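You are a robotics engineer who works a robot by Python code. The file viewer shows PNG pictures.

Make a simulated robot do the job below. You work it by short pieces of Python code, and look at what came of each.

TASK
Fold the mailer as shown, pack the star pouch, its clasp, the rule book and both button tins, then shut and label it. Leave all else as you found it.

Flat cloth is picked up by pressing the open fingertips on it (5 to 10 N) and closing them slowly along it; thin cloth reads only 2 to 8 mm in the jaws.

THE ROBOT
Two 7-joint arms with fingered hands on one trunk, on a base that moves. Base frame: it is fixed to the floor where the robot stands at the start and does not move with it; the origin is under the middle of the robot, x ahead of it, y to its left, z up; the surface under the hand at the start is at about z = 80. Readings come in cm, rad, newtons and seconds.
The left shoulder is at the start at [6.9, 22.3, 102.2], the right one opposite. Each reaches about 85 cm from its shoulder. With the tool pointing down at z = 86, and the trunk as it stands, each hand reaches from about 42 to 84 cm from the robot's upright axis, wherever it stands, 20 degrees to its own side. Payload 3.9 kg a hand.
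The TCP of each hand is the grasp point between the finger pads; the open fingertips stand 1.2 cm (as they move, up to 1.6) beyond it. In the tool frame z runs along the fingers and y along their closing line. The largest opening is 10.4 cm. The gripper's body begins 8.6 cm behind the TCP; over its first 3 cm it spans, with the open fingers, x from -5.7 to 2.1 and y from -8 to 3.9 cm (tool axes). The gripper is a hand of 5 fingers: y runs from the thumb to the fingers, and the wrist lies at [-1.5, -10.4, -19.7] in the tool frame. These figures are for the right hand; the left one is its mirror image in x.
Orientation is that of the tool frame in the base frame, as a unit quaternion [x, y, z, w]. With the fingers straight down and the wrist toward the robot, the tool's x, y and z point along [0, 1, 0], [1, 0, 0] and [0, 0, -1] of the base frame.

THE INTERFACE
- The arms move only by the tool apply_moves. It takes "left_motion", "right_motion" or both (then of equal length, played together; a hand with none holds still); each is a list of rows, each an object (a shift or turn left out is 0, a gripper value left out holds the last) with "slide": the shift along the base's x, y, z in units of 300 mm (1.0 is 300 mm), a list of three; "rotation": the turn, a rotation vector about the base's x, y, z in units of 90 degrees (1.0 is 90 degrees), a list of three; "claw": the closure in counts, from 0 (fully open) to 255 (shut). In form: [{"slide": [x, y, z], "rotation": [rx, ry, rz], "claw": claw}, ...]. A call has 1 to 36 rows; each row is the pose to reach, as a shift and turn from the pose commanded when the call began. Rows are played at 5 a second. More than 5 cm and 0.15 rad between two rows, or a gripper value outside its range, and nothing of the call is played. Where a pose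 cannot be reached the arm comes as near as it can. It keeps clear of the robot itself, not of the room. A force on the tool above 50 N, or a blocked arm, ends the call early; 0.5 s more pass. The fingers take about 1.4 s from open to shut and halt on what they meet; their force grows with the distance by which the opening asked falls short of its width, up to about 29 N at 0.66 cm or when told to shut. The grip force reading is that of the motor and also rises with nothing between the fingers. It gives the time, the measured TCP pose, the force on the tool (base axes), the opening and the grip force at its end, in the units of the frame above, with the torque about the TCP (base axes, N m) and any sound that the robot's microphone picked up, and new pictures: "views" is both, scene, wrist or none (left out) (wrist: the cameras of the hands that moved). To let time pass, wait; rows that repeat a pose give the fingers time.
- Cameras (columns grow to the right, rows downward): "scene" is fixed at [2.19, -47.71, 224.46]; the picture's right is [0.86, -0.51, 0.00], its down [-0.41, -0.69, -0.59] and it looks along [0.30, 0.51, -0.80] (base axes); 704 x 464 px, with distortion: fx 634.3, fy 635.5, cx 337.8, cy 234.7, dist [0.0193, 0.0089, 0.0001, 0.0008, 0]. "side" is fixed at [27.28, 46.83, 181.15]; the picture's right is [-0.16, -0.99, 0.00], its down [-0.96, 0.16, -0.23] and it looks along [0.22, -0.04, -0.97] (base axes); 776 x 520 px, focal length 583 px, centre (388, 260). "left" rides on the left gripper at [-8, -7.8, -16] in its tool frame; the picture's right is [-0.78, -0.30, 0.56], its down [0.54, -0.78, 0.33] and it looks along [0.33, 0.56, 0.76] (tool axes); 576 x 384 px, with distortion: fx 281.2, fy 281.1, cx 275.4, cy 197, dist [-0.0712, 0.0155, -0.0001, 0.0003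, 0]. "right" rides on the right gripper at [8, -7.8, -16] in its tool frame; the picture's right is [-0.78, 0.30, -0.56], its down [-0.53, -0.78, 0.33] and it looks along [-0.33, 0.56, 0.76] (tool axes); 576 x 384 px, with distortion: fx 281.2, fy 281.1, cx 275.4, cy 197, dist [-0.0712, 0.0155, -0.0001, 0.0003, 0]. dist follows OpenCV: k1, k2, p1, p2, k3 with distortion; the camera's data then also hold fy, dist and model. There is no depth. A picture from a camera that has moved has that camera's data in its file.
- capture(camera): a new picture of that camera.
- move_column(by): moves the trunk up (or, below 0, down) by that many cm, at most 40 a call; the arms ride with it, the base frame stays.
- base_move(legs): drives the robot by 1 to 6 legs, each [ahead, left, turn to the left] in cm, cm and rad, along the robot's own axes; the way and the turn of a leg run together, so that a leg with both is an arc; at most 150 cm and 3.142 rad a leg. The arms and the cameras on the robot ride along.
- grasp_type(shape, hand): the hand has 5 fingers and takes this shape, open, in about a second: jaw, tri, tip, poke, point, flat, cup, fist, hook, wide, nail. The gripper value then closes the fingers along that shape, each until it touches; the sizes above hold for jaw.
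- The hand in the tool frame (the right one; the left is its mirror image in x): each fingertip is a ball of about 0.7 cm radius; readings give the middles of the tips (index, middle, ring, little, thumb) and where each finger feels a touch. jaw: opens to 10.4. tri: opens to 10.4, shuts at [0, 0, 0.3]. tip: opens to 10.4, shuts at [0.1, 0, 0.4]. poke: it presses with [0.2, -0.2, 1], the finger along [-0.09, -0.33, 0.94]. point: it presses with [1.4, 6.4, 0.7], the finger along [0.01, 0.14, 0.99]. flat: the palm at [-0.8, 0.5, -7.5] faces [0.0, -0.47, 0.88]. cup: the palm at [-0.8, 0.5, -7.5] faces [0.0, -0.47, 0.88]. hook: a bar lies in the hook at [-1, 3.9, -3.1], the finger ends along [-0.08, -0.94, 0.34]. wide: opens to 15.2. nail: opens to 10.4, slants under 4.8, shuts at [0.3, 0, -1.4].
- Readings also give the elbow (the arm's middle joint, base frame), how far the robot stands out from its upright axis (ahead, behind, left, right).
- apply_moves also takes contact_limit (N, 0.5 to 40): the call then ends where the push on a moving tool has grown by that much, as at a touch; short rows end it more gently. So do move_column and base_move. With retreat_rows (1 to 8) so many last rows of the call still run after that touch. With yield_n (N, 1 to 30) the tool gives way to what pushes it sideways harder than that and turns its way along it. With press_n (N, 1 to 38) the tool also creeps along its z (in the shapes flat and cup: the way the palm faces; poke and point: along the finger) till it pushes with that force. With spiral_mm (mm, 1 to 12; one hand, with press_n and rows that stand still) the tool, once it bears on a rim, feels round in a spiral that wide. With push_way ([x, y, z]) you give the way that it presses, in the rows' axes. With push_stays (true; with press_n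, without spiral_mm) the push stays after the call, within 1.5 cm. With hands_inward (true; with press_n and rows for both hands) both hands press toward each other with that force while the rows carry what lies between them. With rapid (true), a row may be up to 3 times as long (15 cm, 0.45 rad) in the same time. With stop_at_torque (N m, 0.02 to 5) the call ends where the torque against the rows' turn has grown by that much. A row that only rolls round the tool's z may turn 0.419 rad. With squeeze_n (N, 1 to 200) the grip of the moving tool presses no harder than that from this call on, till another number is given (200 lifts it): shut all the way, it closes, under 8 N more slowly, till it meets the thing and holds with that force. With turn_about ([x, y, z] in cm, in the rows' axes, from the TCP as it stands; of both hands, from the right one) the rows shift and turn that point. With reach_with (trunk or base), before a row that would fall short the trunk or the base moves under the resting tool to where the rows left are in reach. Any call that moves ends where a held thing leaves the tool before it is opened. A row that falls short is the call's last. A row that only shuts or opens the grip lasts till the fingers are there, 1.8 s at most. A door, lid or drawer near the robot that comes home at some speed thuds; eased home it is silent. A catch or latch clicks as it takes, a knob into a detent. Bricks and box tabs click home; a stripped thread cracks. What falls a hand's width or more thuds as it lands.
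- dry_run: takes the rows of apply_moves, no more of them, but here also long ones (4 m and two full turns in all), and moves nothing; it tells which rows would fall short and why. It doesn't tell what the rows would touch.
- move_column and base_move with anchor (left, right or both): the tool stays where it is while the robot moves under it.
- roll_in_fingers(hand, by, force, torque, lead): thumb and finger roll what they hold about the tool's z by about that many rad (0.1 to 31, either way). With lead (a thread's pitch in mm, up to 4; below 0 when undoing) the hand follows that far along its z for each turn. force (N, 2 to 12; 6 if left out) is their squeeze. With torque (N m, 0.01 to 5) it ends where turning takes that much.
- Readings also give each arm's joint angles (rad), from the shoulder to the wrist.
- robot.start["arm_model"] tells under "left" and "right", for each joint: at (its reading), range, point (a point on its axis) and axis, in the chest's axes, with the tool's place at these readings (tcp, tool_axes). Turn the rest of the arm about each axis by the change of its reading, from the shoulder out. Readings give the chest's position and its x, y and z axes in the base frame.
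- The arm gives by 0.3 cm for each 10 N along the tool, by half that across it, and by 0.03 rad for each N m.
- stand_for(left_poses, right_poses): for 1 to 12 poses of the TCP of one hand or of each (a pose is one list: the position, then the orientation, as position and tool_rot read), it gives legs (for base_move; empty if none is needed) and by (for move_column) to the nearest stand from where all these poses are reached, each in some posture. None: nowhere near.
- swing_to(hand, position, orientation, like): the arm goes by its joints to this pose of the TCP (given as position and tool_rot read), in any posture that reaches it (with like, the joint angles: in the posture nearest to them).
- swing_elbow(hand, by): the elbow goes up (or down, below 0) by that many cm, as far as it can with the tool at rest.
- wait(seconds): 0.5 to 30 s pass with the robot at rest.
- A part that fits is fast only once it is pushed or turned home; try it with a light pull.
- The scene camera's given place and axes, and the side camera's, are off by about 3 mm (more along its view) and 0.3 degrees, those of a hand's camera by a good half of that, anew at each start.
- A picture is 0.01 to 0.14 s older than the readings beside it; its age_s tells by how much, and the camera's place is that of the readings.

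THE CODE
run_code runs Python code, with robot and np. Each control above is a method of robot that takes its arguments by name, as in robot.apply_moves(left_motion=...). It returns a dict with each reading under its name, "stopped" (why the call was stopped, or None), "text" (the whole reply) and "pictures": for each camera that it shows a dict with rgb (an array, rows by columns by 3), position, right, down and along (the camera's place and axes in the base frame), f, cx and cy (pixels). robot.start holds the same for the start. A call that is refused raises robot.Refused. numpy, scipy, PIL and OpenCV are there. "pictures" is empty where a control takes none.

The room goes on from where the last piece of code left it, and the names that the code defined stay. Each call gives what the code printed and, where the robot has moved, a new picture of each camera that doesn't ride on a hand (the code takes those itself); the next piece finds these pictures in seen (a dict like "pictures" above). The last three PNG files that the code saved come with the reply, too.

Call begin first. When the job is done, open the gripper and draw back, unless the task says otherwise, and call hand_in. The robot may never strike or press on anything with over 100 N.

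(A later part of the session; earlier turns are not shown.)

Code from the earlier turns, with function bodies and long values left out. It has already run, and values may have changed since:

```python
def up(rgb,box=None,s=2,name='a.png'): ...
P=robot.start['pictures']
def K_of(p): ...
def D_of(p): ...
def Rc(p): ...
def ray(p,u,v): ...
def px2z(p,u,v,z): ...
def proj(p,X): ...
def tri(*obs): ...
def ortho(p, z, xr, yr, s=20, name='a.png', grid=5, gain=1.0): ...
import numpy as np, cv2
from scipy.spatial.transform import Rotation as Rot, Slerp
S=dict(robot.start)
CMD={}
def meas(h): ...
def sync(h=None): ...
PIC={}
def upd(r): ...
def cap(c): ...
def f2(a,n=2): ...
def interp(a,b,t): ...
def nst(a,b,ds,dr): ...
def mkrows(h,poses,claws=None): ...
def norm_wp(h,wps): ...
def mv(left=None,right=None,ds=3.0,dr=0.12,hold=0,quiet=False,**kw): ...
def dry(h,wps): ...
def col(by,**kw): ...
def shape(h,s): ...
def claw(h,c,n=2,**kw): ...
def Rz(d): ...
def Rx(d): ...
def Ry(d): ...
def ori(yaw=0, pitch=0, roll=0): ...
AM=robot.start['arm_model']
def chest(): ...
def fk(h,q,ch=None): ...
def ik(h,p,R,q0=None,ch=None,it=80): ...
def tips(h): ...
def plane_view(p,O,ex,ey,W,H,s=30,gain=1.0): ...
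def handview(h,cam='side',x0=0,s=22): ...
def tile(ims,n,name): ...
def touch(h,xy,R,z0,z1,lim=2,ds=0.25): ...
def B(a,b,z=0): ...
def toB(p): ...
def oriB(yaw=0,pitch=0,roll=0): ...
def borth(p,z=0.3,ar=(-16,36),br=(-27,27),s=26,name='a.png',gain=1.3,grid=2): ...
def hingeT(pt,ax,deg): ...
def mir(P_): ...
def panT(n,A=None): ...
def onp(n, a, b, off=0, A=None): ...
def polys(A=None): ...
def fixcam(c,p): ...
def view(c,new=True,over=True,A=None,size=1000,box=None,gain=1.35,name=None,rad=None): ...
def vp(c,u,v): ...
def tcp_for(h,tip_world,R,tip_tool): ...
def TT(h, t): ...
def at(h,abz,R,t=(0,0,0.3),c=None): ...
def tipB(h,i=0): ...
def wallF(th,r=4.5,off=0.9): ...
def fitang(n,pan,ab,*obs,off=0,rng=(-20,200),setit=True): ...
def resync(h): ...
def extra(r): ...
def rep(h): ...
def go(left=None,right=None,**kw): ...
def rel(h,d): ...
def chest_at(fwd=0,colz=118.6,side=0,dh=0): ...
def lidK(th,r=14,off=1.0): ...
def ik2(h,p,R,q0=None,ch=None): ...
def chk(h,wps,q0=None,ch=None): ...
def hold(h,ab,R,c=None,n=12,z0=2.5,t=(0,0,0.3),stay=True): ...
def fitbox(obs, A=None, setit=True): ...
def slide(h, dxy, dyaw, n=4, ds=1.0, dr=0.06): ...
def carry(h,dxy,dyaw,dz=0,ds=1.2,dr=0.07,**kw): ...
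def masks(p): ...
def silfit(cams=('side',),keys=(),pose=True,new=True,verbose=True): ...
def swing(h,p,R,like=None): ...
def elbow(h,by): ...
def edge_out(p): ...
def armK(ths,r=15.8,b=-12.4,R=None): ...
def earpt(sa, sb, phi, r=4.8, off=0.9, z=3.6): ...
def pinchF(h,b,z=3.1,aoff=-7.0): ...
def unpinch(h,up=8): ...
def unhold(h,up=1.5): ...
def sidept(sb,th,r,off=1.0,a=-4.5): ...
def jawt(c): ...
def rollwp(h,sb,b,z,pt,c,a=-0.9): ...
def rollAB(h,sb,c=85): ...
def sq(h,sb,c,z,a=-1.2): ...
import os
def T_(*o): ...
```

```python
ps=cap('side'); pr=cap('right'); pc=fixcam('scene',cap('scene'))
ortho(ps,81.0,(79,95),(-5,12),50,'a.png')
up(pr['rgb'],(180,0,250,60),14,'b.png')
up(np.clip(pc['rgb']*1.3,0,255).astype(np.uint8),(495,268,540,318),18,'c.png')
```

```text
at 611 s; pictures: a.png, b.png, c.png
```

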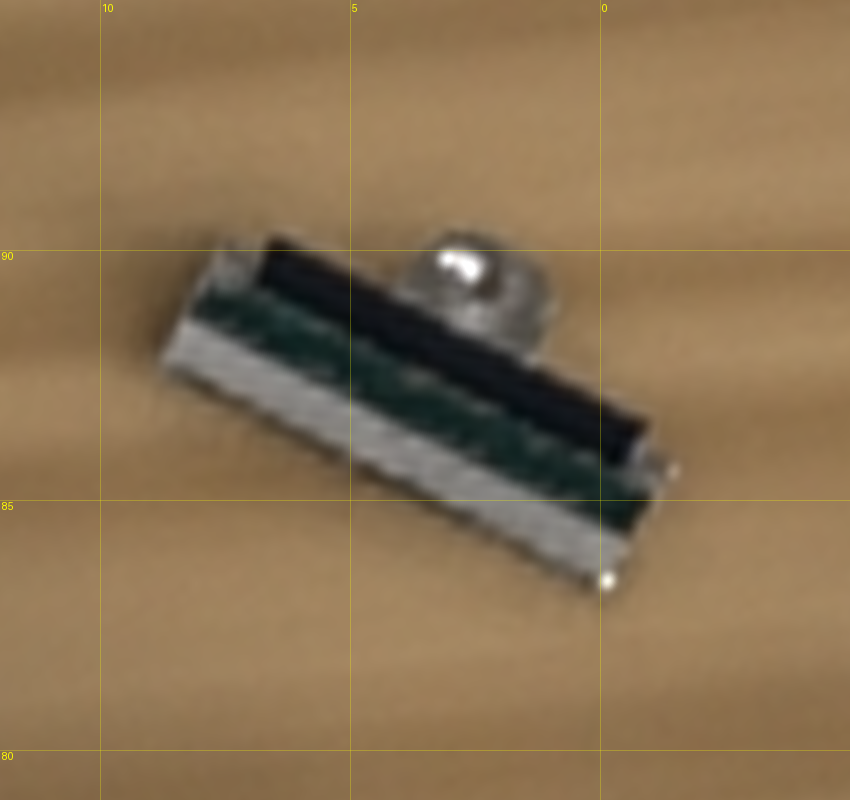

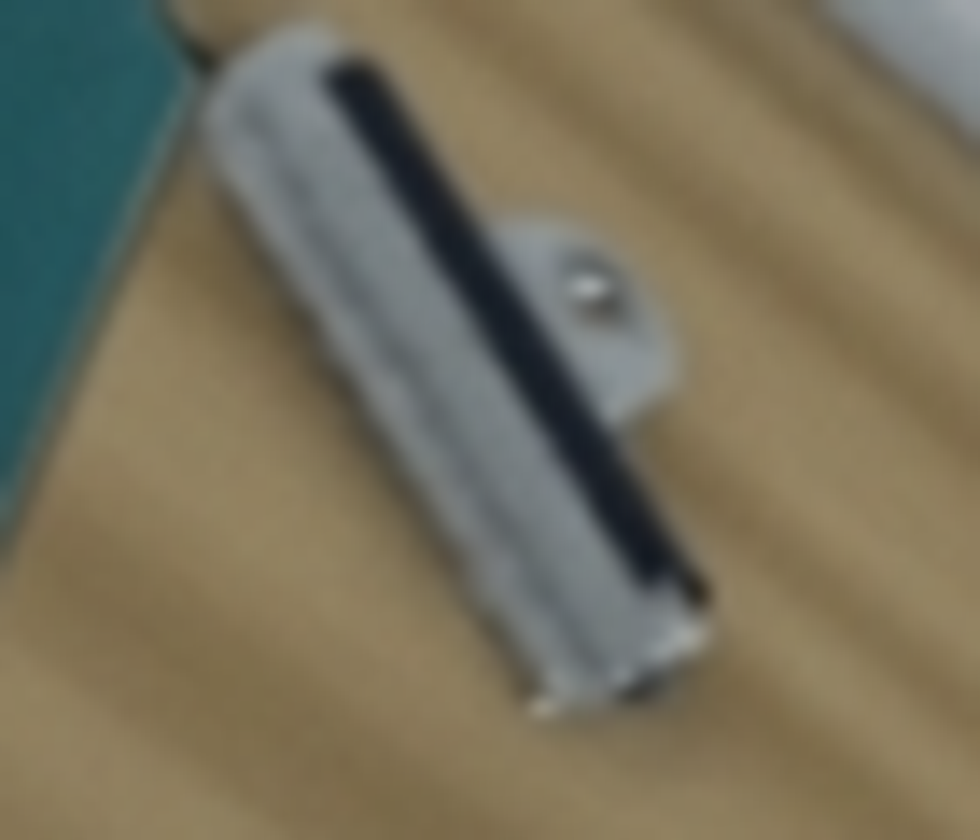

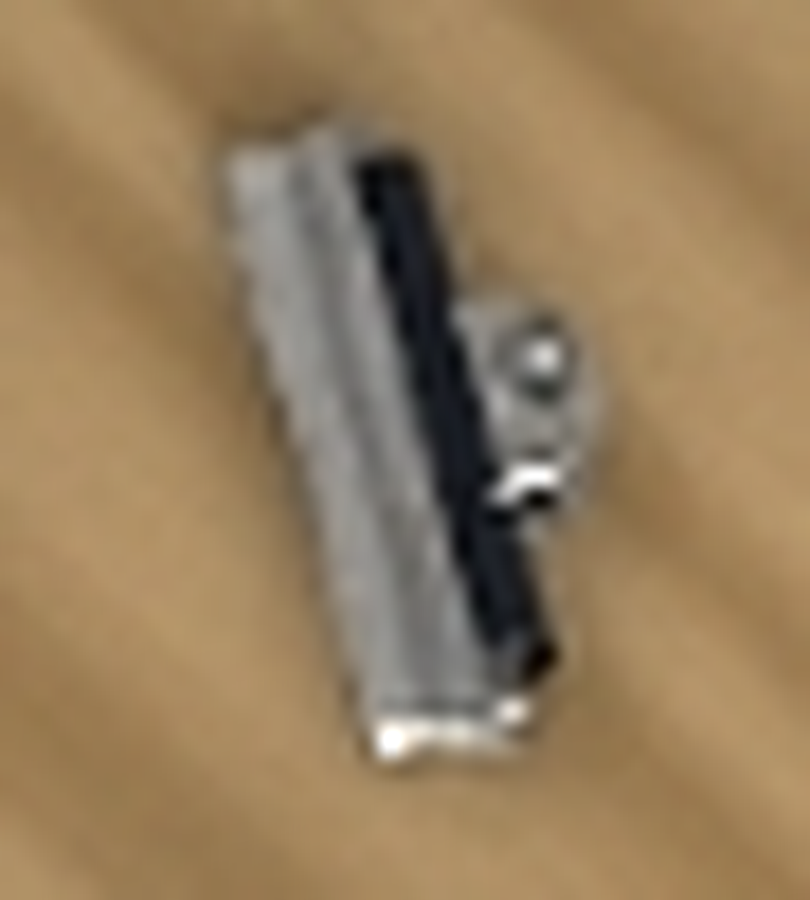

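```python
print(chest(), S['robot x, y, heading'] if 'robot x, y, heading' in S else [k for k in S])
print(AM['right']['range'])
for nm,o in {'near right corner':[(ps,)+tuple(proj(ps,np.array([[83.4,-0.15,81.0]]))[0]),(pr,180+545/14-.5,705/14-.5),(pc,495+392/18-.5,268+740/18-.5)],
             'ball':[(ps,)+tuple(proj(ps,np.array([[89.7,2.8,81.0]]))[0]),(pr,180+592/14-.5,290/14-.5),(pc,495+540/18-.5,268+358/18-.5)],
             'black left':[(ps,)+tuple(proj(ps,np.array([[89.8,6.65,81.0]]))[0]),(pr,180+345/14-.5,70/14-.5),(pc,495+385/18-.5,268+160/18-.5)]}.items():
    print(nm,tri(*o))
for yaw in (-27,-15,0):
    R=ori(yaw,0); 
    print(yaw,robot.stand_for(right_poses=[[85.5,1.2,81.3]+R.as_quat().tolist(),[85.5,1.2,95]+R.as_quat().tolist()]))
```

```text
(fwd=0, colz=118.6, side=0, dh=0)
(array([  1.34,   5.75, 118.64]), array([[ 9.846e-01, -1.721e-01,  3.130e-02],
       [ 1.720e-01,  9.851e-01,  5.100e-03],
       [-3.180e-02,  4.000e-04,  9.995e-01]])) [3.35, 6.28, 0.173]
[[-1.15192, 2.96706], [-0.40143, 2.56563], [-2.56563, 2.56563], [0.03491, 2.51327], [-2.86234, 2.86234], [-2.00713, 2.00713], [-3.00197, 3.00197]]
near right corner (array([83.92018001, -0.47836842, 80.18764691]), [0.0799284269902553, 0.1203365280616097, 0.12373000943961127])
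ball (array([89.41683715,  2.94098357, 81.46420966]), [0.055406617227008466, 0.09619410300842768, 0.06585041985005273])
black left (array([89.59593261,  6.828983  , 81.38644193]), [0.04027177583494305, 0.08266645561857885, 0.07689263971710585])
-27 {'stopped': None, 'text': 'legs: [[15.0, 0.0, 0.0]]\nby: -20.0', 'legs': [[15.0, 0.0, 0.0]], 'by': -20.0, 'pictures': {}}
-15 {'stopped': None, 'text': 'legs: [[15.0, 7.5, 0.0]]\nby: -10.0', 'legs': [[15.0, 7.5, 0.0]], 'by': -10.0, 'pictures': {}}
0 {'stopped': None, 'text': 'legs: [[15.0, 0.0, 0.0]]\nby: -10.0', 'legs': [[15.0, 0.0, 0.0]], 'by': -10.0, 'pictures': {}}
at 611 s; pictures: scene, side
```

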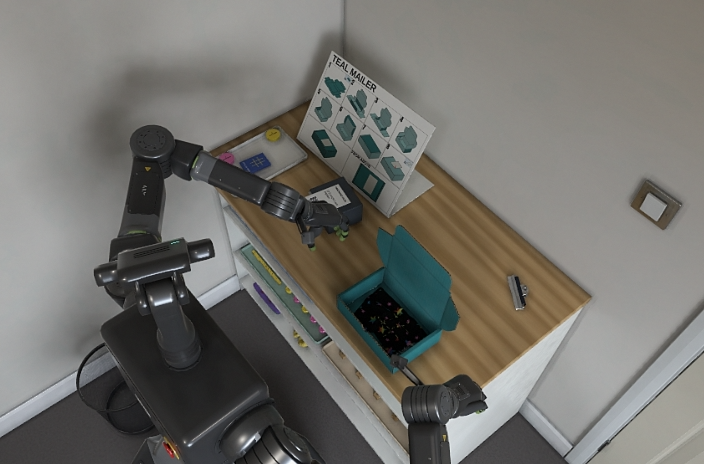

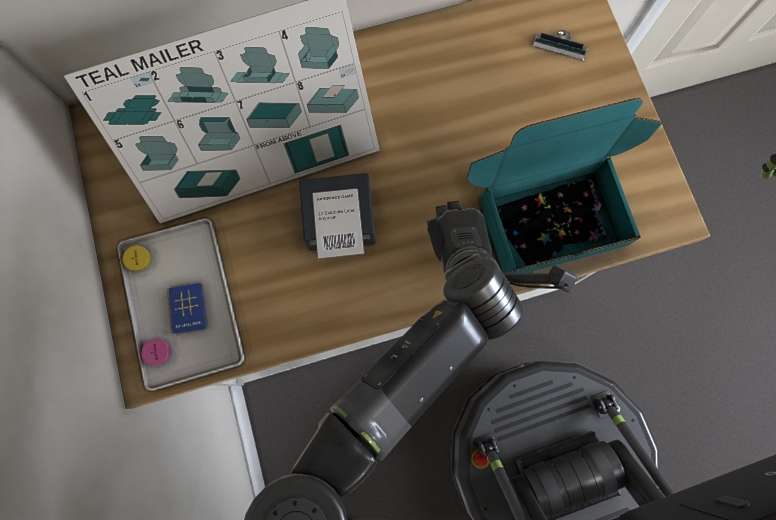

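```python
def chest_abs(x,y,hd,colz=118.6):
    Rh=Rot.from_euler('z',hd); t=(colz-103)/15.6
    return np.array([x,y,0])+Rh.apply([3.44+(-1.8-3.44)*t,0.1,colz]),(Rh*Ry(12+(1.9-12)*t)).as_matrix()
def dtable(x,y):
    q=Rz(-7.25).apply([x-45.8,y+14.6,0]); dx=max(-q[0],0,q[0]-54); dy=max(-q[1],0,q[1]-106.3); return np.hypot(dx,dy)
def lidpts():
    PL=polys(); out=[]
    for n in ('D','DL','DR','T'):
        Q=np.vstack([PL[n],PL[n][:1]]); out+= [np.linspace(Q[i],Q[i+1],6) for i in range(len(Q)-1)]
    return np.vstack(out)
def segd(Pn,a,b):
    t=np.clip((Pn-a)@(b-a)/((b-a)@(b-a)),0,1); return np.linalg.norm(Pn-(a+t[:,None]*(b-a)),axis=1).min()
LP=lidpts()
res=[]
for yaw in (-27,-12):
  for colz in (118.6,108):
    for (x,y) in [(12,0),(13,-10),(15,-20),(19,-30),(25,-38),(35,-45),(45,-47)]:
        for hd in (0.1,0.4,0.7,1.0,1.3):
            ch=chest_abs(x,y,hd,colz)
            q,e,a=ik('right',[85.6,1.2,81.3],ori(yaw,0),[1.0,0.5,-1.0,1.0,0.8,-0.9,0.3],ch,it=60)
            if e<0.2 and a<0.02:
                pts=fk('right',q,ch)[2]
                res.append((yaw,colz,x,y,hd,round(dtable(x,y),1),round(segd(LP,pts[3],pts[5]),1),f2(q,1),f2(pts[3],0)))
for r_ in res: print(r_)
```

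```text
t64(31.3), np.float64(13.3), [0.9, 0.6, -0.7, 1.0, 0.3, -1.8, 1.8], [70.0, -25.0, 102.0])
(-27, 118.6, 35, -45, 1.3, np.float64(32.3), np.float64(13.6), [1.0, 0.3, -0.7, 0.8, 0.2, -1.8, 1.9], [73.0, -26.0, 102.0])
(-27, 118.6, 45, -47, 1.3, np.float64(32.4), np.float64(13.7), [1.0, 0.2, -0.7, 0.9, 0.1, -2.0, 2.1], [79.0, -26.0, 101.0])
(-27, 108, 12, 0, 0.1, np.float64(31.7), np.float64(3.7), [1.5, -0.1, -1.0, 0.5, 0.3, -1.3, 1.2], [50.0, -12.0, 101.0])
(-27, 108, 12, 0, 0.4, np.float64(31.7), np.float64(6.9), [1.3, 0.4, -0.9, 1.1, 0.3, -1.6, 1.3], [56.0, -18.0, 95.0])
(-27, 108, 12, 0, 0.7, np.float64(31.7), np.float64(9.1), [1.0, 0.9, -0.7, 1.5, 0.5, -1.7, 1.4], [60.0, -21.0, 95.0])
(-27, 108, 12, 0, 1.0, np.float64(31.7), np.float64(11.2), [0.6, 1.5, -0.6, 1.7, 0.8, -1.5, 1.7], [63.0, -23.0, 105.0])
(-27, 108, 12, 0, 1.3, np.float64(31.7), np.float64(10.7), [0.4, 2.1, -1.1, 1.8, 1.2, -0.8, 2.1], [62.0, -11.0, 123.0])
(-27, 108, 13, -10, 0.4, np.float64(32.0), np.float64(7.2), [1.4, 0.1, -0.9, 0.8, 0.3, -1.6, 1.3], [56.0, -19.0, 97.0])
(-27, 108, 13, -10, 0.7, np.float64(32.0), np.float64(9.8), [1.2, 0.6, -0.8, 1.3, 0.4, -1.8, 1.4], [62.0, -21.0, 94.0])
(-27, 108, 13, -10, 1.0, np.float64(32.0), np.float64(11.4), [0.9, 1.1, -0.6, 1.6, 0.6, -1.8, 1.6], [65.0, -24.0, 97.0])
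(-27, 108, 13, -10, 1.3, np.float64(32.0), np.float64(12.5), [0.4, 1.9, -0.8, 1.8, 1.1, -1.2, 2.1], [66.0, -20.0, 116.0])
(-27, 108, 15, -20, 0.7, np.float64(31.3), np.float64(10.0), [1.3, 0.3, -0.9, 1.0, 0.3, -1.8, 1.5], [62.0, -22.0, 96.0])
(-27, 108, 15, -20, 1.0, np.float64(31.3), np.float64(11.9), [1.1, 0.8, -0.7, 1.4, 0.4, -1.9, 1.6], [67.0, -24.0, 94.0])
(-27, 108, 15, -20, 1.3, np.float64(31.3), np.float64(13.3), [0.6, 1.4, -0.5, 1.7, 0.8, -1.8, 1.9], [70.0, -25.0, 103.0])
(-27, 108, 19, -30, 0.7, np.float64(30.9), np.float64(9.9), [1.4, 0.0, -0.9, 0.6, 0.2, -1.7, 1.5], [61.0, -22.0, 100.0])
(-27, 108, 19, -30, 1.0, np.float64(30.9), np.float64(12.3), [1.2, 0.5, -0.8, 1.2, 0.3, -1.9, 1.6], [68.0, -24.0, 95.0])
(-27, 108, 19, -30, 1.3, np.float64(30.9), np.float64(13.5), [0.9, 1.0, -0.6, 1.5, 0.5, -2.0, 1.8], [72.0, -25.0, 96.0])
(-27, 108, 25, -38, 1.0, np.float64(31.3), np.float64(12.8), [1.3, 0.3, -0.8, 0.9, 0.2, -1.9, 1.7], [69.0, -25.0, 96.0])
(-27, 108, 25, -38, 1.3, np.float64(31.3), np.float64(13.7), [1.3, 0.9, -1.1, 1.4, 0.7, -2.0, 2.0], [77.0, -26.0, 99.0])
(-27, 108, 35, -45, 1.0, np.float64(32.3), np.float64(13.5), [1.4, 0.0, -0.8, 0.7, 0.1, -1.9, 1.8], [73.0, -25.0, 98.0])
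(-27, 108, 35, -45, 1.3, np.float64(32.3), np.float64(13.7), [1.5, 0.7, -1.4, 1.2, 0.9, -2.0, 2.3], [83.0, -25.0, 102.0])
(-27, 108, 45, -47, 1.0, np.float64(32.4), np.float64(13.7), [1.5, -0.1, -1.4, 0.8, 0.8, -2.0, 2.2], [81.0, -25.0, 102.0])
(-27, 108, 45, -47, 1.3, np.float64(32.4), np.float64(13.7), [1.7, 0.5, -1.7, 1.3, 1.2, -2.0, 2.5], [89.0, -22.0, 105.0])
(-12, 118.6, 12, 0, 0.4, np.float64(31.7), np.float64(7.2), [1.1, 0.3, -1.0, 0.8, 0.4, -1.2, 1.1], [52.0, -17.0, 104.0])
(-12, 118.6, 12, 0, 0.7, np.float64(31.7), np.float64(9.3), [0.8, 0.8, -0.8, 1.3, 0.4, -1.3, 1.3], [56.0, -22.0, 103.0])
(-12, 118.6, 12, 0, 1.0, np.float64(31.7), np.float64(11.8), [0.4, 1.3, -0.7, 1.5, 0.7, -1.2, 1.6], [61.0, -23.0, 111.0])
(-12, 118.6, 12, 0, 1.3, np.float64(31.7), np.float64(12.2), [0.1, 1.9, -1.1, 1.7, 0.8, -0.7, 2.2], [65.0, -12.0, 126.0])
(-12, 118.6, 13, -10, 0.4, np.float64(32.0), np.float64(7.6), [1.2, -0.0, -1.0, 0.3, 0.3, -1.0, 1.1], [51.0, -15.0, 108.0])
(-12, 118.6, 13, -10, 0.7, np.float64(32.0), np.float64(9.8), [1.0, 0.6, -0.9, 1.0, 0.3, -1.3, 1.3], [58.0, -23.0, 103.0])
(-12, 118.6, 13, -10, 1.0, np.float64(32.0), np.float64(11.7), [0.7, 1.0, -0.7, 1.4, 0.5, -1.4, 1.5], [62.0, -25.0, 105.0])
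(-12, 118.6, 13, -10, 1.3, np.float64(32.0), np.float64(13.1), [0.2, 1.6, -0.8, 1.6, 0.8, -1.1, 2.0], [67.0, -21.0, 119.0])
(-12, 118.6, 15, -20, 0.7, np.float64(31.3), np.float64(10.0), [1.1, 0.3, -0.9, 0.7, 0.3, -1.3, 1.3], [58.0, -23.0, 104.0])
(-12, 118.6, 15, -20, 1.0, np.float64(31.3), np.float64(11.8), [0.8, 0.8, -0.8, 1.2, 0.4, -1.5, 1.5], [63.0, -26.0, 103.0])
(-12, 118.6, 15, -20, 1.3, np.float64(31.3), np.float64(13.2), [0.4, 1.3, -0.7, 1.5, 0.6, -1.4, 1.8], [68.0, -27.0, 109.0])
(-12, 118.6, 19, -30, 1.0, np.float64(30.9), np.float64(12.0), [1.0, 0.5, -0.9, 0.9, 0.3, -1.5, 1.5], [64.0, -26.0, 103.0])
(-12, 118.6, 19, -30, 1.3, np.float64(30.9), np.float64(13.3), [0.7, 0.9, -0.7, 1.3, 0.4, -1.6, 1.7], [70.0, -28.0, 104.0])
(-12, 118.6, 25, -38, 1.0, np.float64(31.3), np.float64(12.4), [1.1, 0.2, -0.9, 0.6, 0.2, -1.5, 1.6], [65.0, -27.0, 105.0])
(-12, 118.6, 25, -38, 1.3, np.float64(31.3), np.float64(13.3), [0.9, 0.7, -0.7, 1.2, 0.3, -1.7, 1.7], [72.0, -28.0, 102.0])
(-12, 118.6, 35, -45, 1.0, np.float64(32.3), np.float64(12.8), [1.3, -0.2, -0.9, 0.1, 0.2, -1.3, 1.7], [65.0, -26.0, 109.0])
(-12, 118.6, 35, -45, 1.3, np.float64(32.3), np.float64(13.3), [0.9, 0.4, -0.8, 1.0, 0.2, -1.8, 1.8], [76.0, -28.0, 101.0])
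(-12, 118.6, 45, -47, 1.0, np.float64(32.4), np.float64(13.3), [1.2, -0.2, -0.9, 0.4, 0.1, -1.6, 1.8], [73.0, -28.0, 107.0])
(-12, 118.6, 45, -47, 1.3, np.float64(32.4), np.float64(13.3), [0.9, 0.3, -0.8, 1.1, 0.1, -1.9, 1.9], [81.0, -28.0, 100.0])
(-12, 108, 12, 0, 0.1, np.float64(31.7), np.float64(5.8), [1.4, -0.0, -1.0, 0.7, 0.4, -1.3, 1.0], [51.0, -16.0, 99.0])
(-12, 108, 12, 0, 0.4, np.float64(31.7), np.float64(8.4), [1.2, 0.5, -0.9, 1.2, 0.4, -1.5, 1.1], [56.0, -21.0, 95.0])
(-12, 108, 12, 0, 0.7, np.float64(31.7), np.float64(10.1), [1.0, 1.0, -0.7, 1.6, 0.6, -1.6, 1.2], [60.0, -24.0, 96.0])
(-12, 108, 12, 0, 1.0, np.float64(31.7), np.float64(11.9), [0.5, 1.6, -0.6, 1.8, 0.9, -1.2, 1.6], [62.0, -24.0, 109.0])
(-12, 108, 12, 0, 1.3, np.float64(31.7), np.float64(11.1), [0.3, 2.2, -1.2, 1.9, 1.0, -0.6, 2.0], [61.0, -10.0, 125.0])
(-12, 108, 13, -10, 0.4, np.float64(32.0), np.float64(9.0), [1.3, 0.2, -0.9, 1.0, 0.4, -1.5, 1.1], [57.0, -22.0, 96.0])
(-12, 108, 13, -10, 0.7, np.float64(32.0), np.float64(10.8), [1.1, 0.7, -0.8, 1.4, 0.4, -1.7, 1.3], [62.0, -25.0, 94.0])
(-12, 108, 13, -10, 1.0, np.float64(32.0), np.float64(12.1), [0.8, 1.2, -0.6, 1.7, 0.7, -1.6, 1.5], [65.0, -27.0, 99.0])
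(-12, 108, 13, -10, 1.3, np.float64(32.0), np.float64(12.8), [0.4, 2.0, -0.9, 1.8, 1.1, -1.0, 1.9], [65.0, -20.0, 119.0])
(-12, 108, 15, -20, 0.4, np.float64(31.3), np.float64(8.8), [1.5, -0.1, -1.0, 0.5, 0.3, -1.4, 1.2], [56.0, -22.0, 100.0])
(-12, 108, 15, -20, 0.7, np.float64(31.3), np.float64(11.2), [1.3, 0.4, -0.9, 1.2, 0.3, -1.7, 1.3], [63.0, -25.0, 95.0])
(-12, 108, 15, -20, 1.0, np.float64(31.3), np.float64(12.5), [1.0, 0.9, -0.7, 1.5, 0.5, -1.8, 1.4], [67.0, -27.0, 95.0])
(-12, 108, 15, -20, 1.3, np.float64(31.3), np.float64(13.3), [0.5, 1.6, -0.6, 1.7, 0.9, -1.5, 1.8], [70.0, -27.0, 107.0])
(-12, 108, 19, -30, 0.7, np.float64(30.9), np.float64(11.5), [1.4, 0.1, -0.9, 0.8, 0.3, -1.6, 1.4], [63.0, -26.0, 97.0])
(-12, 108, 19, -30, 1.0, np.float64(30.9), np.float64(12.9), [1.2, 0.6, -0.8, 1.3, 0.4, -1.8, 1.5], [69.0, -27.0, 94.0])
(-12, 108, 19, -30, 1.3, np.float64(30.9), np.float64(13.3), [0.9, 1.1, -0.6, 1.6, 0.6, -1.8, 1.6], [73.0, -28.0, 97.0])
(-12, 108, 25, -38, 0.7, np.float64(31.3), np.float64(11.6), [1.5, -0.2, -0.9, 0.4, 0.2, -1.5, 1.4], [63.0, -26.0, 101.0])
(-12, 108, 25, -38, 1.0, np.float64(31.3), np.float64(13.3), [1.3, 0.4, -0.8, 1.1, 0.3, -1.8, 1.5], [71.0, -28.0, 95.0])
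(-12, 108, 25, -38, 1.3, np.float64(31.3), np.float64(13.3), [1.0, 0.9, -0.7, 1.5, 0.4, -2.0, 1.7], [76.0, -28.0, 94.0])
(-12, 108, 35, -45, 1.0, np.float64(32.3), np.float64(13.3), [1.3, 0.1, -0.9, 1.0, 0.2, -1.9, 1.6], [75.0, -28.0, 95.0])
(-12, 108, 35, -45, 1.3, np.float64(32.3), np.float64(13.3), [1.4, 0.7, -1.2, 1.4, 0.7, -2.0, 2.0], [84.0, -27.0, 99.0])
(-12, 108, 45, -47, 1.0, np.float64(32.4), np.float64(13.3), [1.4, 0.0, -1.2, 1.0, 0.5, -2.0, 1.9], [83.0, -27.0, 98.0])
(-12, 108, 45, -47, 1.3, np.float64(32.4), np.float64(13.3), [1.6, 0.5, -1.5, 1.4, 1.0, -2.0, 2.3], [91.0, -24.0, 103.0])
at 611 s; pictures: none, as the robot has not moved
```

```python
def W_(xr,yr,z):
    x,y,hd=S['robot x, y, heading']; return np.array([x,y,0])+Rot.from_euler('z',hd).apply([xr,yr,z])
def HD(): return np.degrees(S['robot x, y, heading'][2])
def drive_to(x,y,hd,turn_first=False,**kw):
    x0,y0,h0=S['robot x, y, heading']
    d=Rot.from_euler('z',-(hd if turn_first else h0)).apply([x-x0,y-y0,0])
    legs=[[float(d[0]),float(d[1]),0.0]] if np.hypot(d[0],d[1])>0.3 else []
    if abs(hd-h0)>0.005: legs=([[0,0,float(hd-h0)]]+legs) if turn_first else (legs+[[0,0,float(hd-h0)]])
    r=upd(robot.base_move(legs=legs,**kw)); extra(r); sync(); print('base',S['robot x, y, heading']); return r
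go(left=[(W_(42,38,99),ori(HD()-5))],right=[(W_(35,-50,95),ori(HD()-62),130)])
drive_to(12,-8,0.85)
rep('right'); print(S['right_position'],S['right_elbow'])
p=cap('right'); up(p['rgb'],None,2,'b.png')
```

```text
L tcpB [-10.3, 39.5, 18.8] idx [-6.4, 38.8, 18.4] thumb [-14.2, 39.5, 18.5] FB [0.0, 0.1, 0.5] gap 6.32 gf 0.0 q [1.8, 1.5, -1.8, 2.1, 1.2, -1.0, 0.6]
R tcpB [-11.4, -48.8, 15.0] idx [-9.1, -51.3, 14.6] thumb [-13.1, -45.9, 14.7] FB [0.1, 0.3, 0.6] gap 4.99 gf 0.0 q [0.1, 1.8, -0.4, 2.2, 0.9, -1.3, 1.8]
base [12.14, -8.32, 0.859]
R tcpB [17.1, -29.0, 15.0] idx [20.4, -29.5, 14.7] thumb [13.9, -27.9, 14.7] FB [1.3, -0.1, 0.9] gap 4.99 gf 0.0 q [0.1, 1.7, -0.4, 2.2, 0.9, -1.4, 1.8]
[72.59, -14.26, 95.04] [55.76, -40.99, 124.07]
at 617 s; pictures: scene, side, b.png
```

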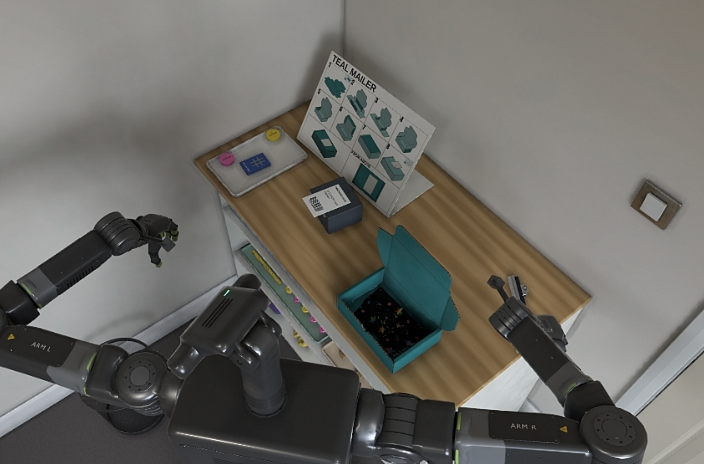

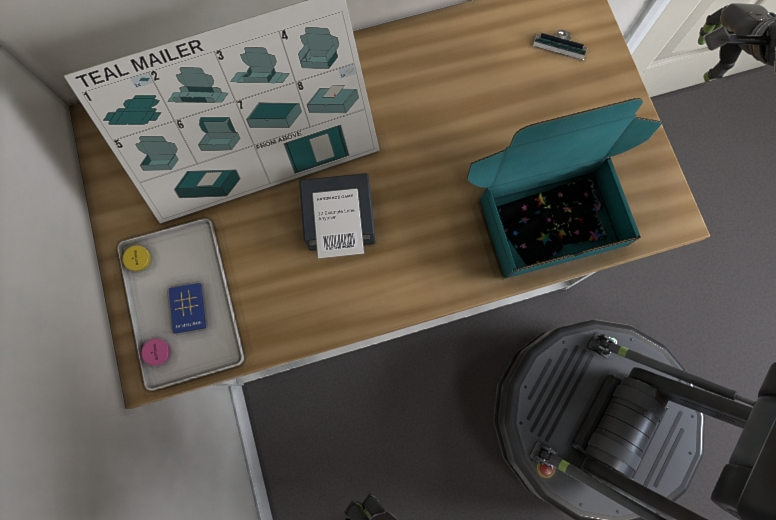

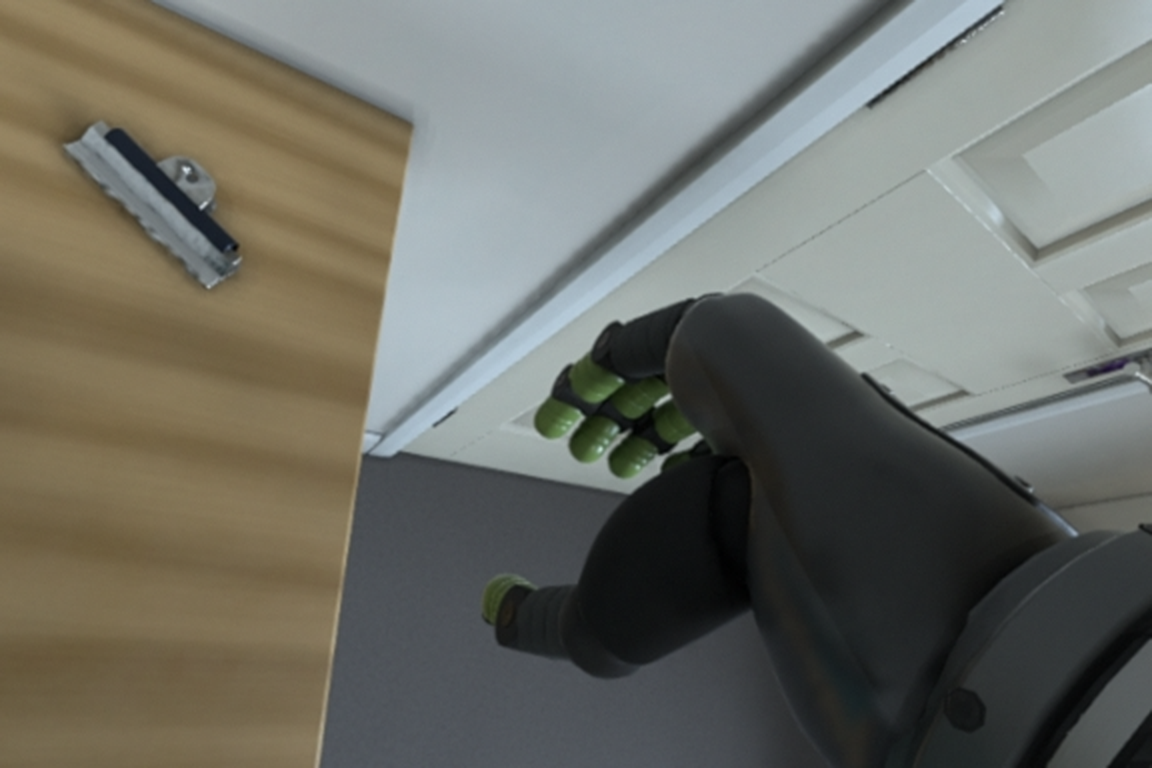

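```python
P1=PIC['right']
go(right=[([80,-8,91],ori(-20)),([85,-2.5,86.5],ori(-25))],ds=2,hold=1)
print(S['right_elbow'])
P2=cap('right'); up(np.clip(P2['rgb']*1.3,0,255).astype(np.uint8),(120,110,360,320),4,'b.png')
up(np.clip(P1['rgb']*1.3,0,255).astype(np.uint8),(20,50,140,160),8,'a.png')
```

```text
R tcpB [30.7, -18.5, 6.7] idx [33.8, -19.7, 6.3] thumb [27.8, -16.7, 6.4] FB [0.0, -0.6, -1.3] gap 4.99 gf 0.0 q [0.7, 0.8, -0.5, 1.4, 0.3, -1.6, 1.4]
[58.29, -24.51, 102.78]
at 620 s; pictures: scene, side, b.png, a.png
```

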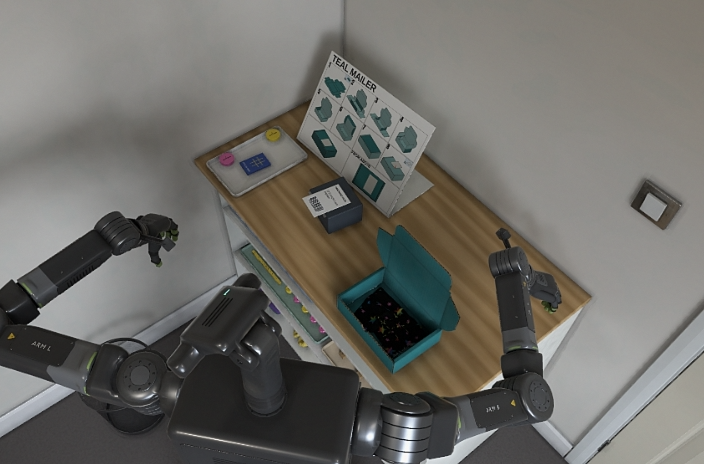

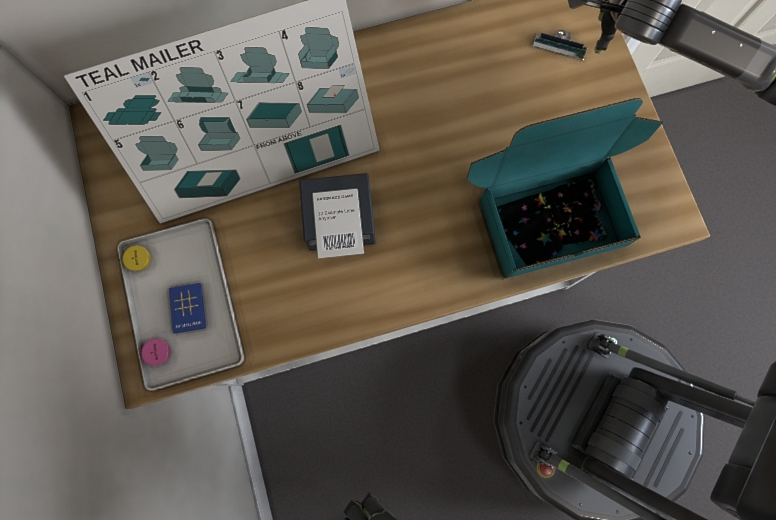

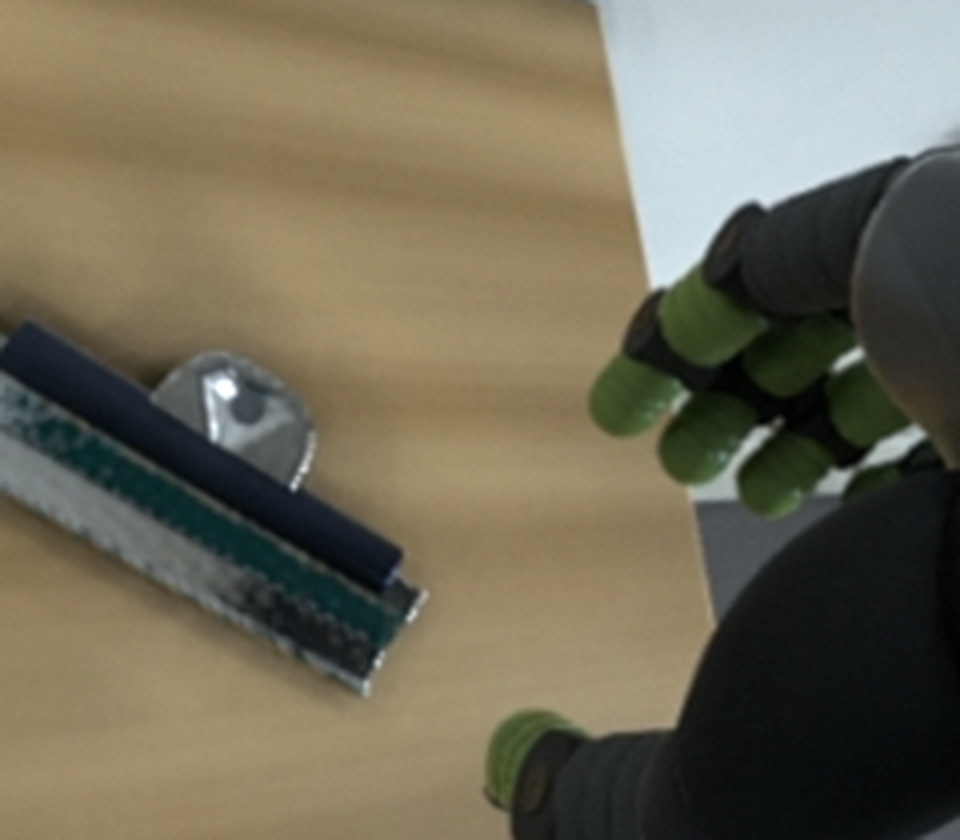

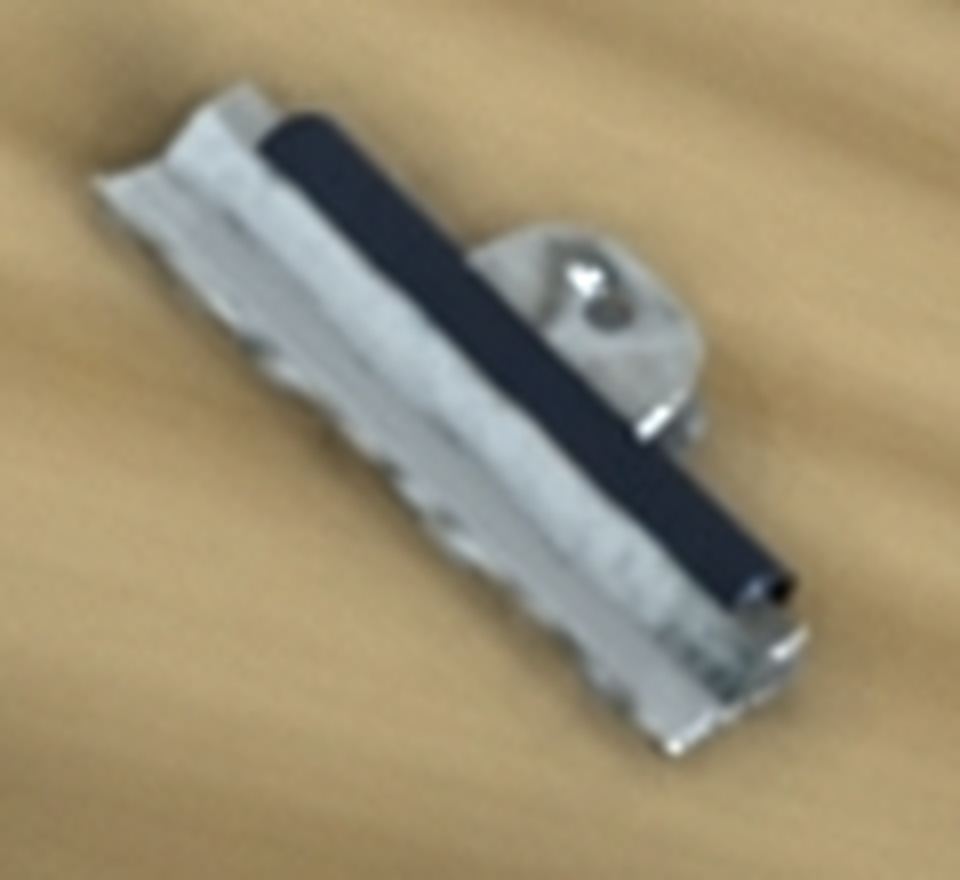

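```python
print(P.keys(), os.listdir('pics')[:10], len(os.listdir('pics')))
up(np.clip(P['side']['rgb']*1.3,0,255).astype(np.uint8),(60,0,720,420),2.4,'a.png')
up(np.clip(P['scene']['rgb']*1.3,0,255).astype(np.uint8),(180,40,600,464),3,'b.png')
print({k:v for k,v in robot.start.items() if k not in ('pictures','arm_model')}.keys())
print(robot.start['text'][:3000])
```

```text
dict_keys(['scene', 'right', 'left', 'side']) ['213_right.png', '424_side.png', '001_scene.png', '371_right.json', '088_left.png', '090_scene.png', '460_side.png', '090_side.json', '462_right.json', '497_side.png'] 630
dict_keys(['stopped', 'text', 'time_s', 'left_position', 'left_tool_rot', 'left_contact_force', 'left_wrist_torque', 'left_finger_gap', 'left_gripper_force', 'left_shape', 'left_fingertips', 'left_joint angles', 'left_elbow', 'right_position', 'right_tool_rot', 'right_contact_force', 'right_wrist_torque', 'right_finger_gap', 'right_gripper_force', 'right_shape', 'right_fingertips', 'right_joint angles', 'right_elbow', 'trunk travel left (down, up)', 'robot x, y, heading', 'stands out', 'chest position', 'chest axes'])
time_s: 0.0
left_position: [37.49, 42.97, 98.91]
left_tool_rot: [0.707, 0.707, -0.001, 0.0]
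left_contact_force: [-0.6, 0.5, -0.1]
left_wrist_torque: [-0.01, 0.0, -0.01]
left_finger_gap: 10.38
left_gripper_force: 0.0
left_shape: jaw
left_fingertips: [[-0.58, 5.76, 0.25], [1.12, 5.86, 0.37], [2.8, 5.98, -0.02], [4.28, 5.7, -1.97], [0.06, -5.93, 0.12]]
left_joint angles: [0.469, 1.311, 0.602, 2.131, 1.468, -1.871, 0.421]
left_elbow: [10.29, 54.22, 95.67]
right_position: [57.72, 0.79, 98.05]
right_tool_rot: [0.707, 0.707, -0.001, 0.0]
right_contact_force: [0.3, 0.3, -1.1]
right_wrist_torque: [0.01, -0.03, 0.02]
right_finger_gap: 10.37
right_gripper_force: 0.0
right_shape: jaw
right_fingertips: [[0.56, 5.81, 0.23], [-1.06, 5.89, 0.49], [-2.79, 5.9, 0.01], [-4.21, 5.71, -1.88], [-0.06, -5.89, 0.31]]
right_joint angles: [1.602, 0.042, -0.794, 1.532, 0.595, -2.011, 0.904]
right_elbow: [39.1, -22.16, 97.76]
trunk travel left (down, up): [-15.0, 24.1]
robot x, y, heading: [-0.22, 0.03, -0.001]
stands out: [65.3, 43.2, 61.5, 28.9]
chest position: [3.22, 0.22, 103.02]
chest axes: [[0.9782, -0.0005, -0.2075], [0.0, 1.0, -0.0022], [0.2075, 0.0022, 0.9782]]
at 620 s; pictures: a.png, b.png
```

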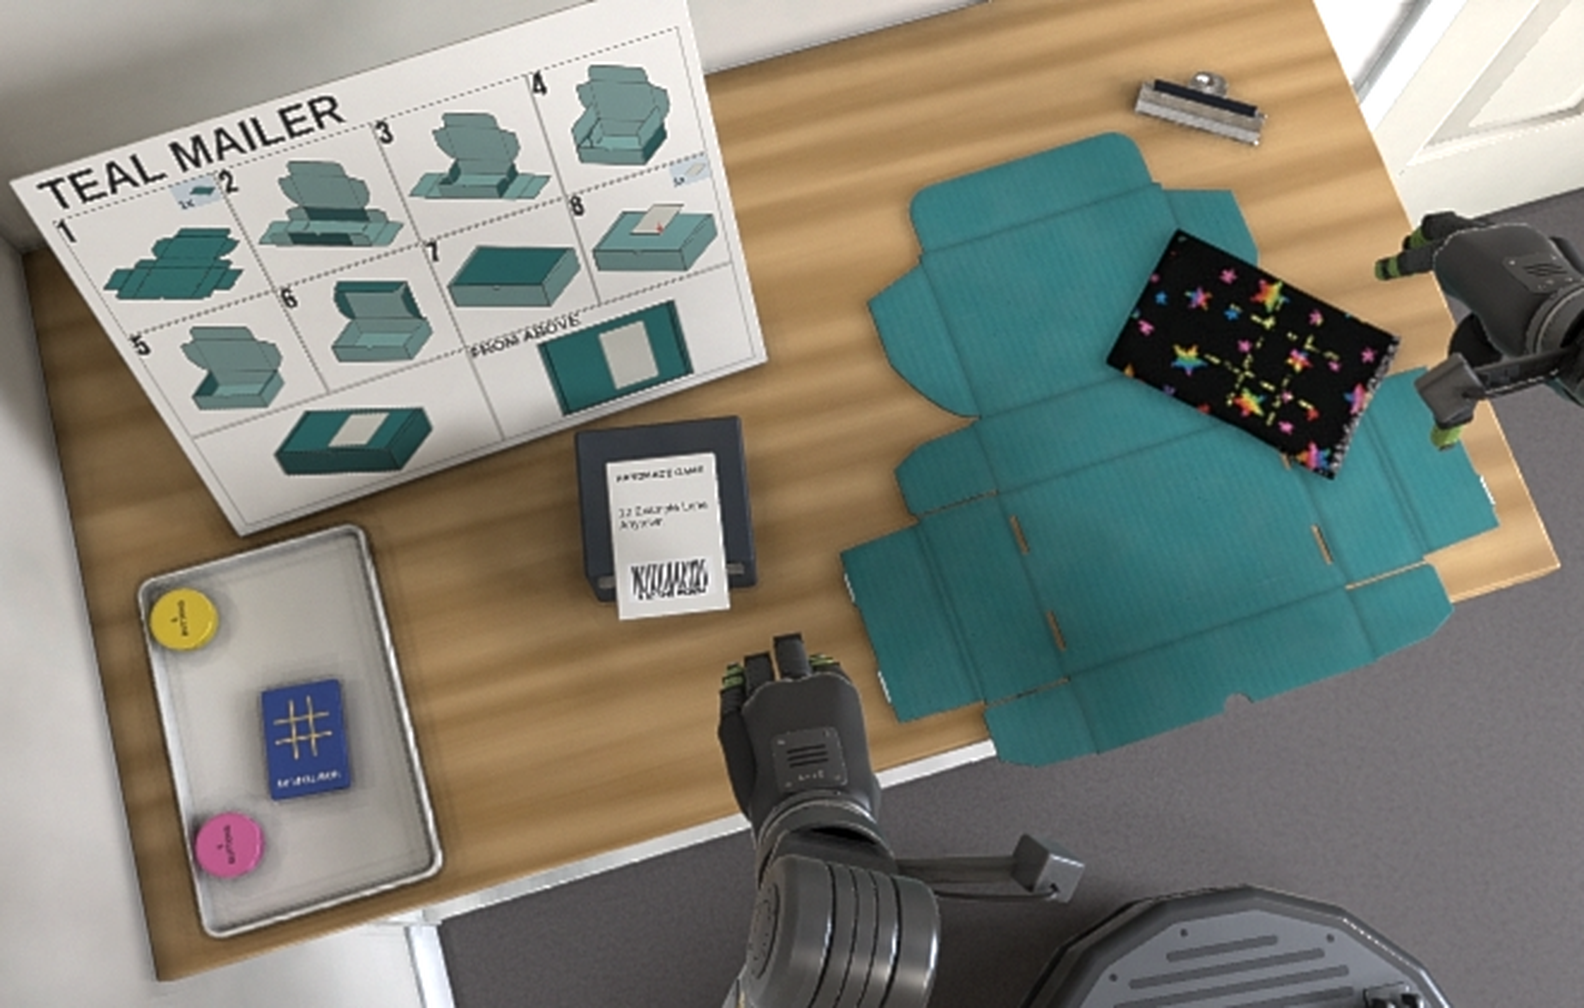

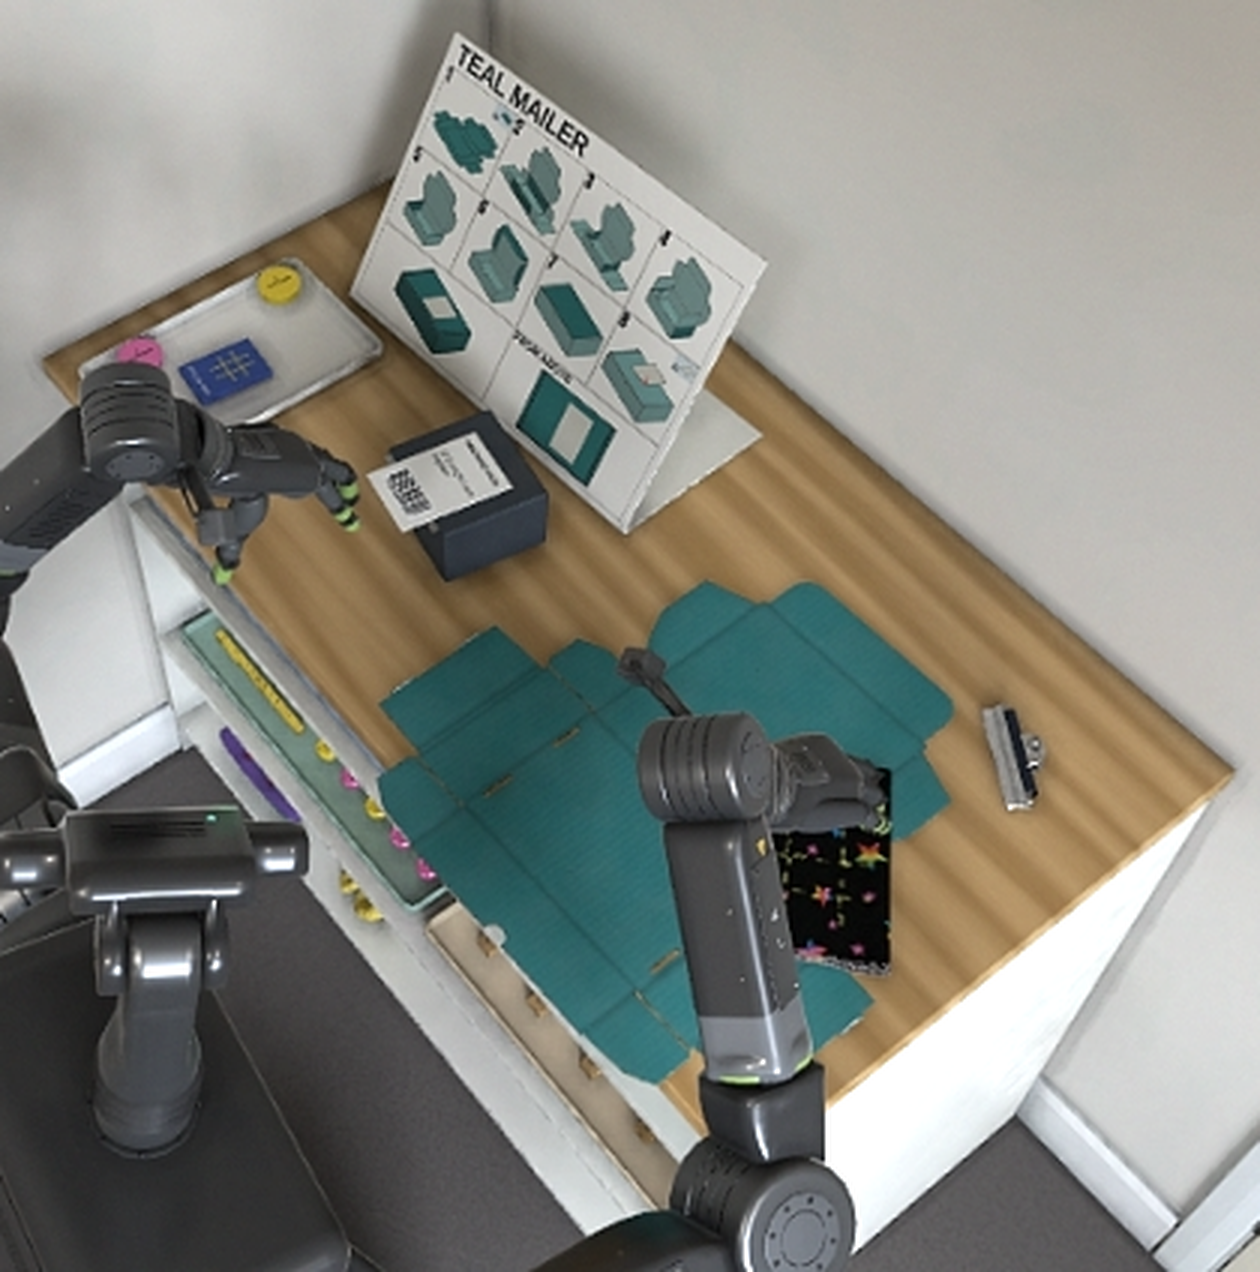

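```python
print(S['left_position'],S['left_elbow'])
w=[([10,52,88],ori(30,10)),([14,52,76],ori(10,25))]
dry('left',w)
chk('left',w)
```

```text
[10.83, 48.74, 98.81] [-26.26, 31.92, 119.04]
every row is in reach
left fingertips at the last pose, as now bent (base frame): [[17.8, 52.1, 77.3], [17.5, 53.8, 77.3], [17.0, 55.4, 77.7], [16.5, 56.8, 78.9], [10.7, 51.4, 74.1]]
l [-38.3, 43.3, 8.0] err 0.0 0.0 q [1.6, 1.5, -2.0, 1.9, 1.4, -0.3, 0.1] elb [-26.0, 32.0, 118.0] wr [-51.0, 39.0, 26.0]
l [-34.3, 42.9, -4.0] err 0.0 0.0 q [0.2, 1.0, -0.5, 1.3, 2.3, -0.6, -1.5] elb [-21.0, 29.0, 101.0] wr [-52.0, 43.0, 9.0]
at 620 s; pictures: scene, side
```

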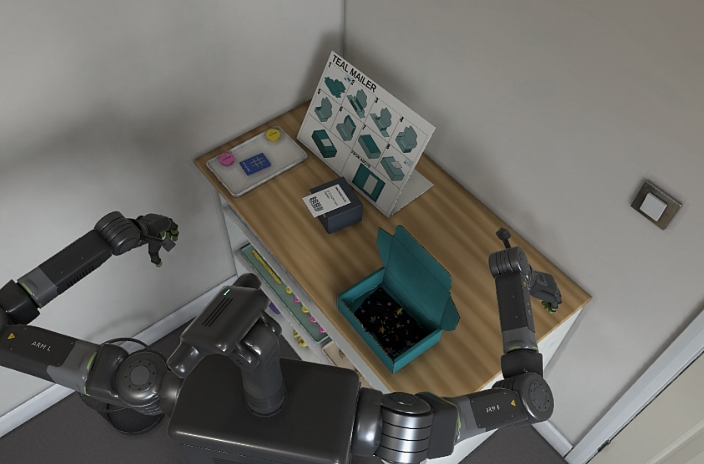

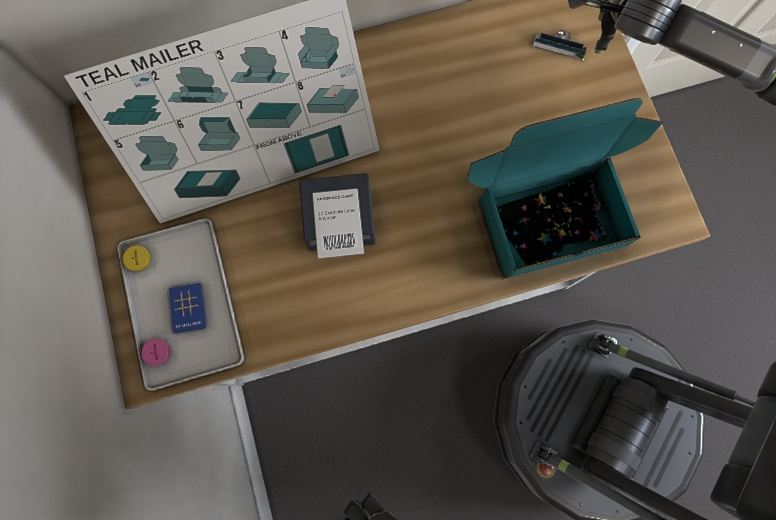

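```python
go(left=[([10,52,88],ori(25,10)),([14,52,76],ori(5,25))])
p=cap('left'); up(np.clip(p['rgb']*1.3,0,255).astype(np.uint8),None,2.5,'a.png')
go(left=[([16,50,77],ori(-20,25))])
p=cap('left'); up(np.clip(p['rgb']*1.3,0,255).astype(np.uint8),None,2.5,'b.png')
```

```text
L tcpB [-34.3, 43.1, -4.0] idx [-30.6, 42.4, -2.7] thumb [-37.7, 43.1, -5.8] FB [-0.1, -1.1, -0.1] gap 6.32 gf 0.1 q [0.6, 1.2, -1.1, 1.3, 2.9, -0.6, -1.9]
L tcpB [-32.6, 40.8, -2.9] idx [-29.5, 38.6, -1.6] thumb [-35.6, 42.3, -4.8] FB [-1.0, 0.8, 0.4] gap 6.32 gf 0.1 q [0.7, 1.0, -1.0, 1.0, 2.5, -1.1, -1.8]
at 624 s; pictures: scene, side, a.png, b.png
```

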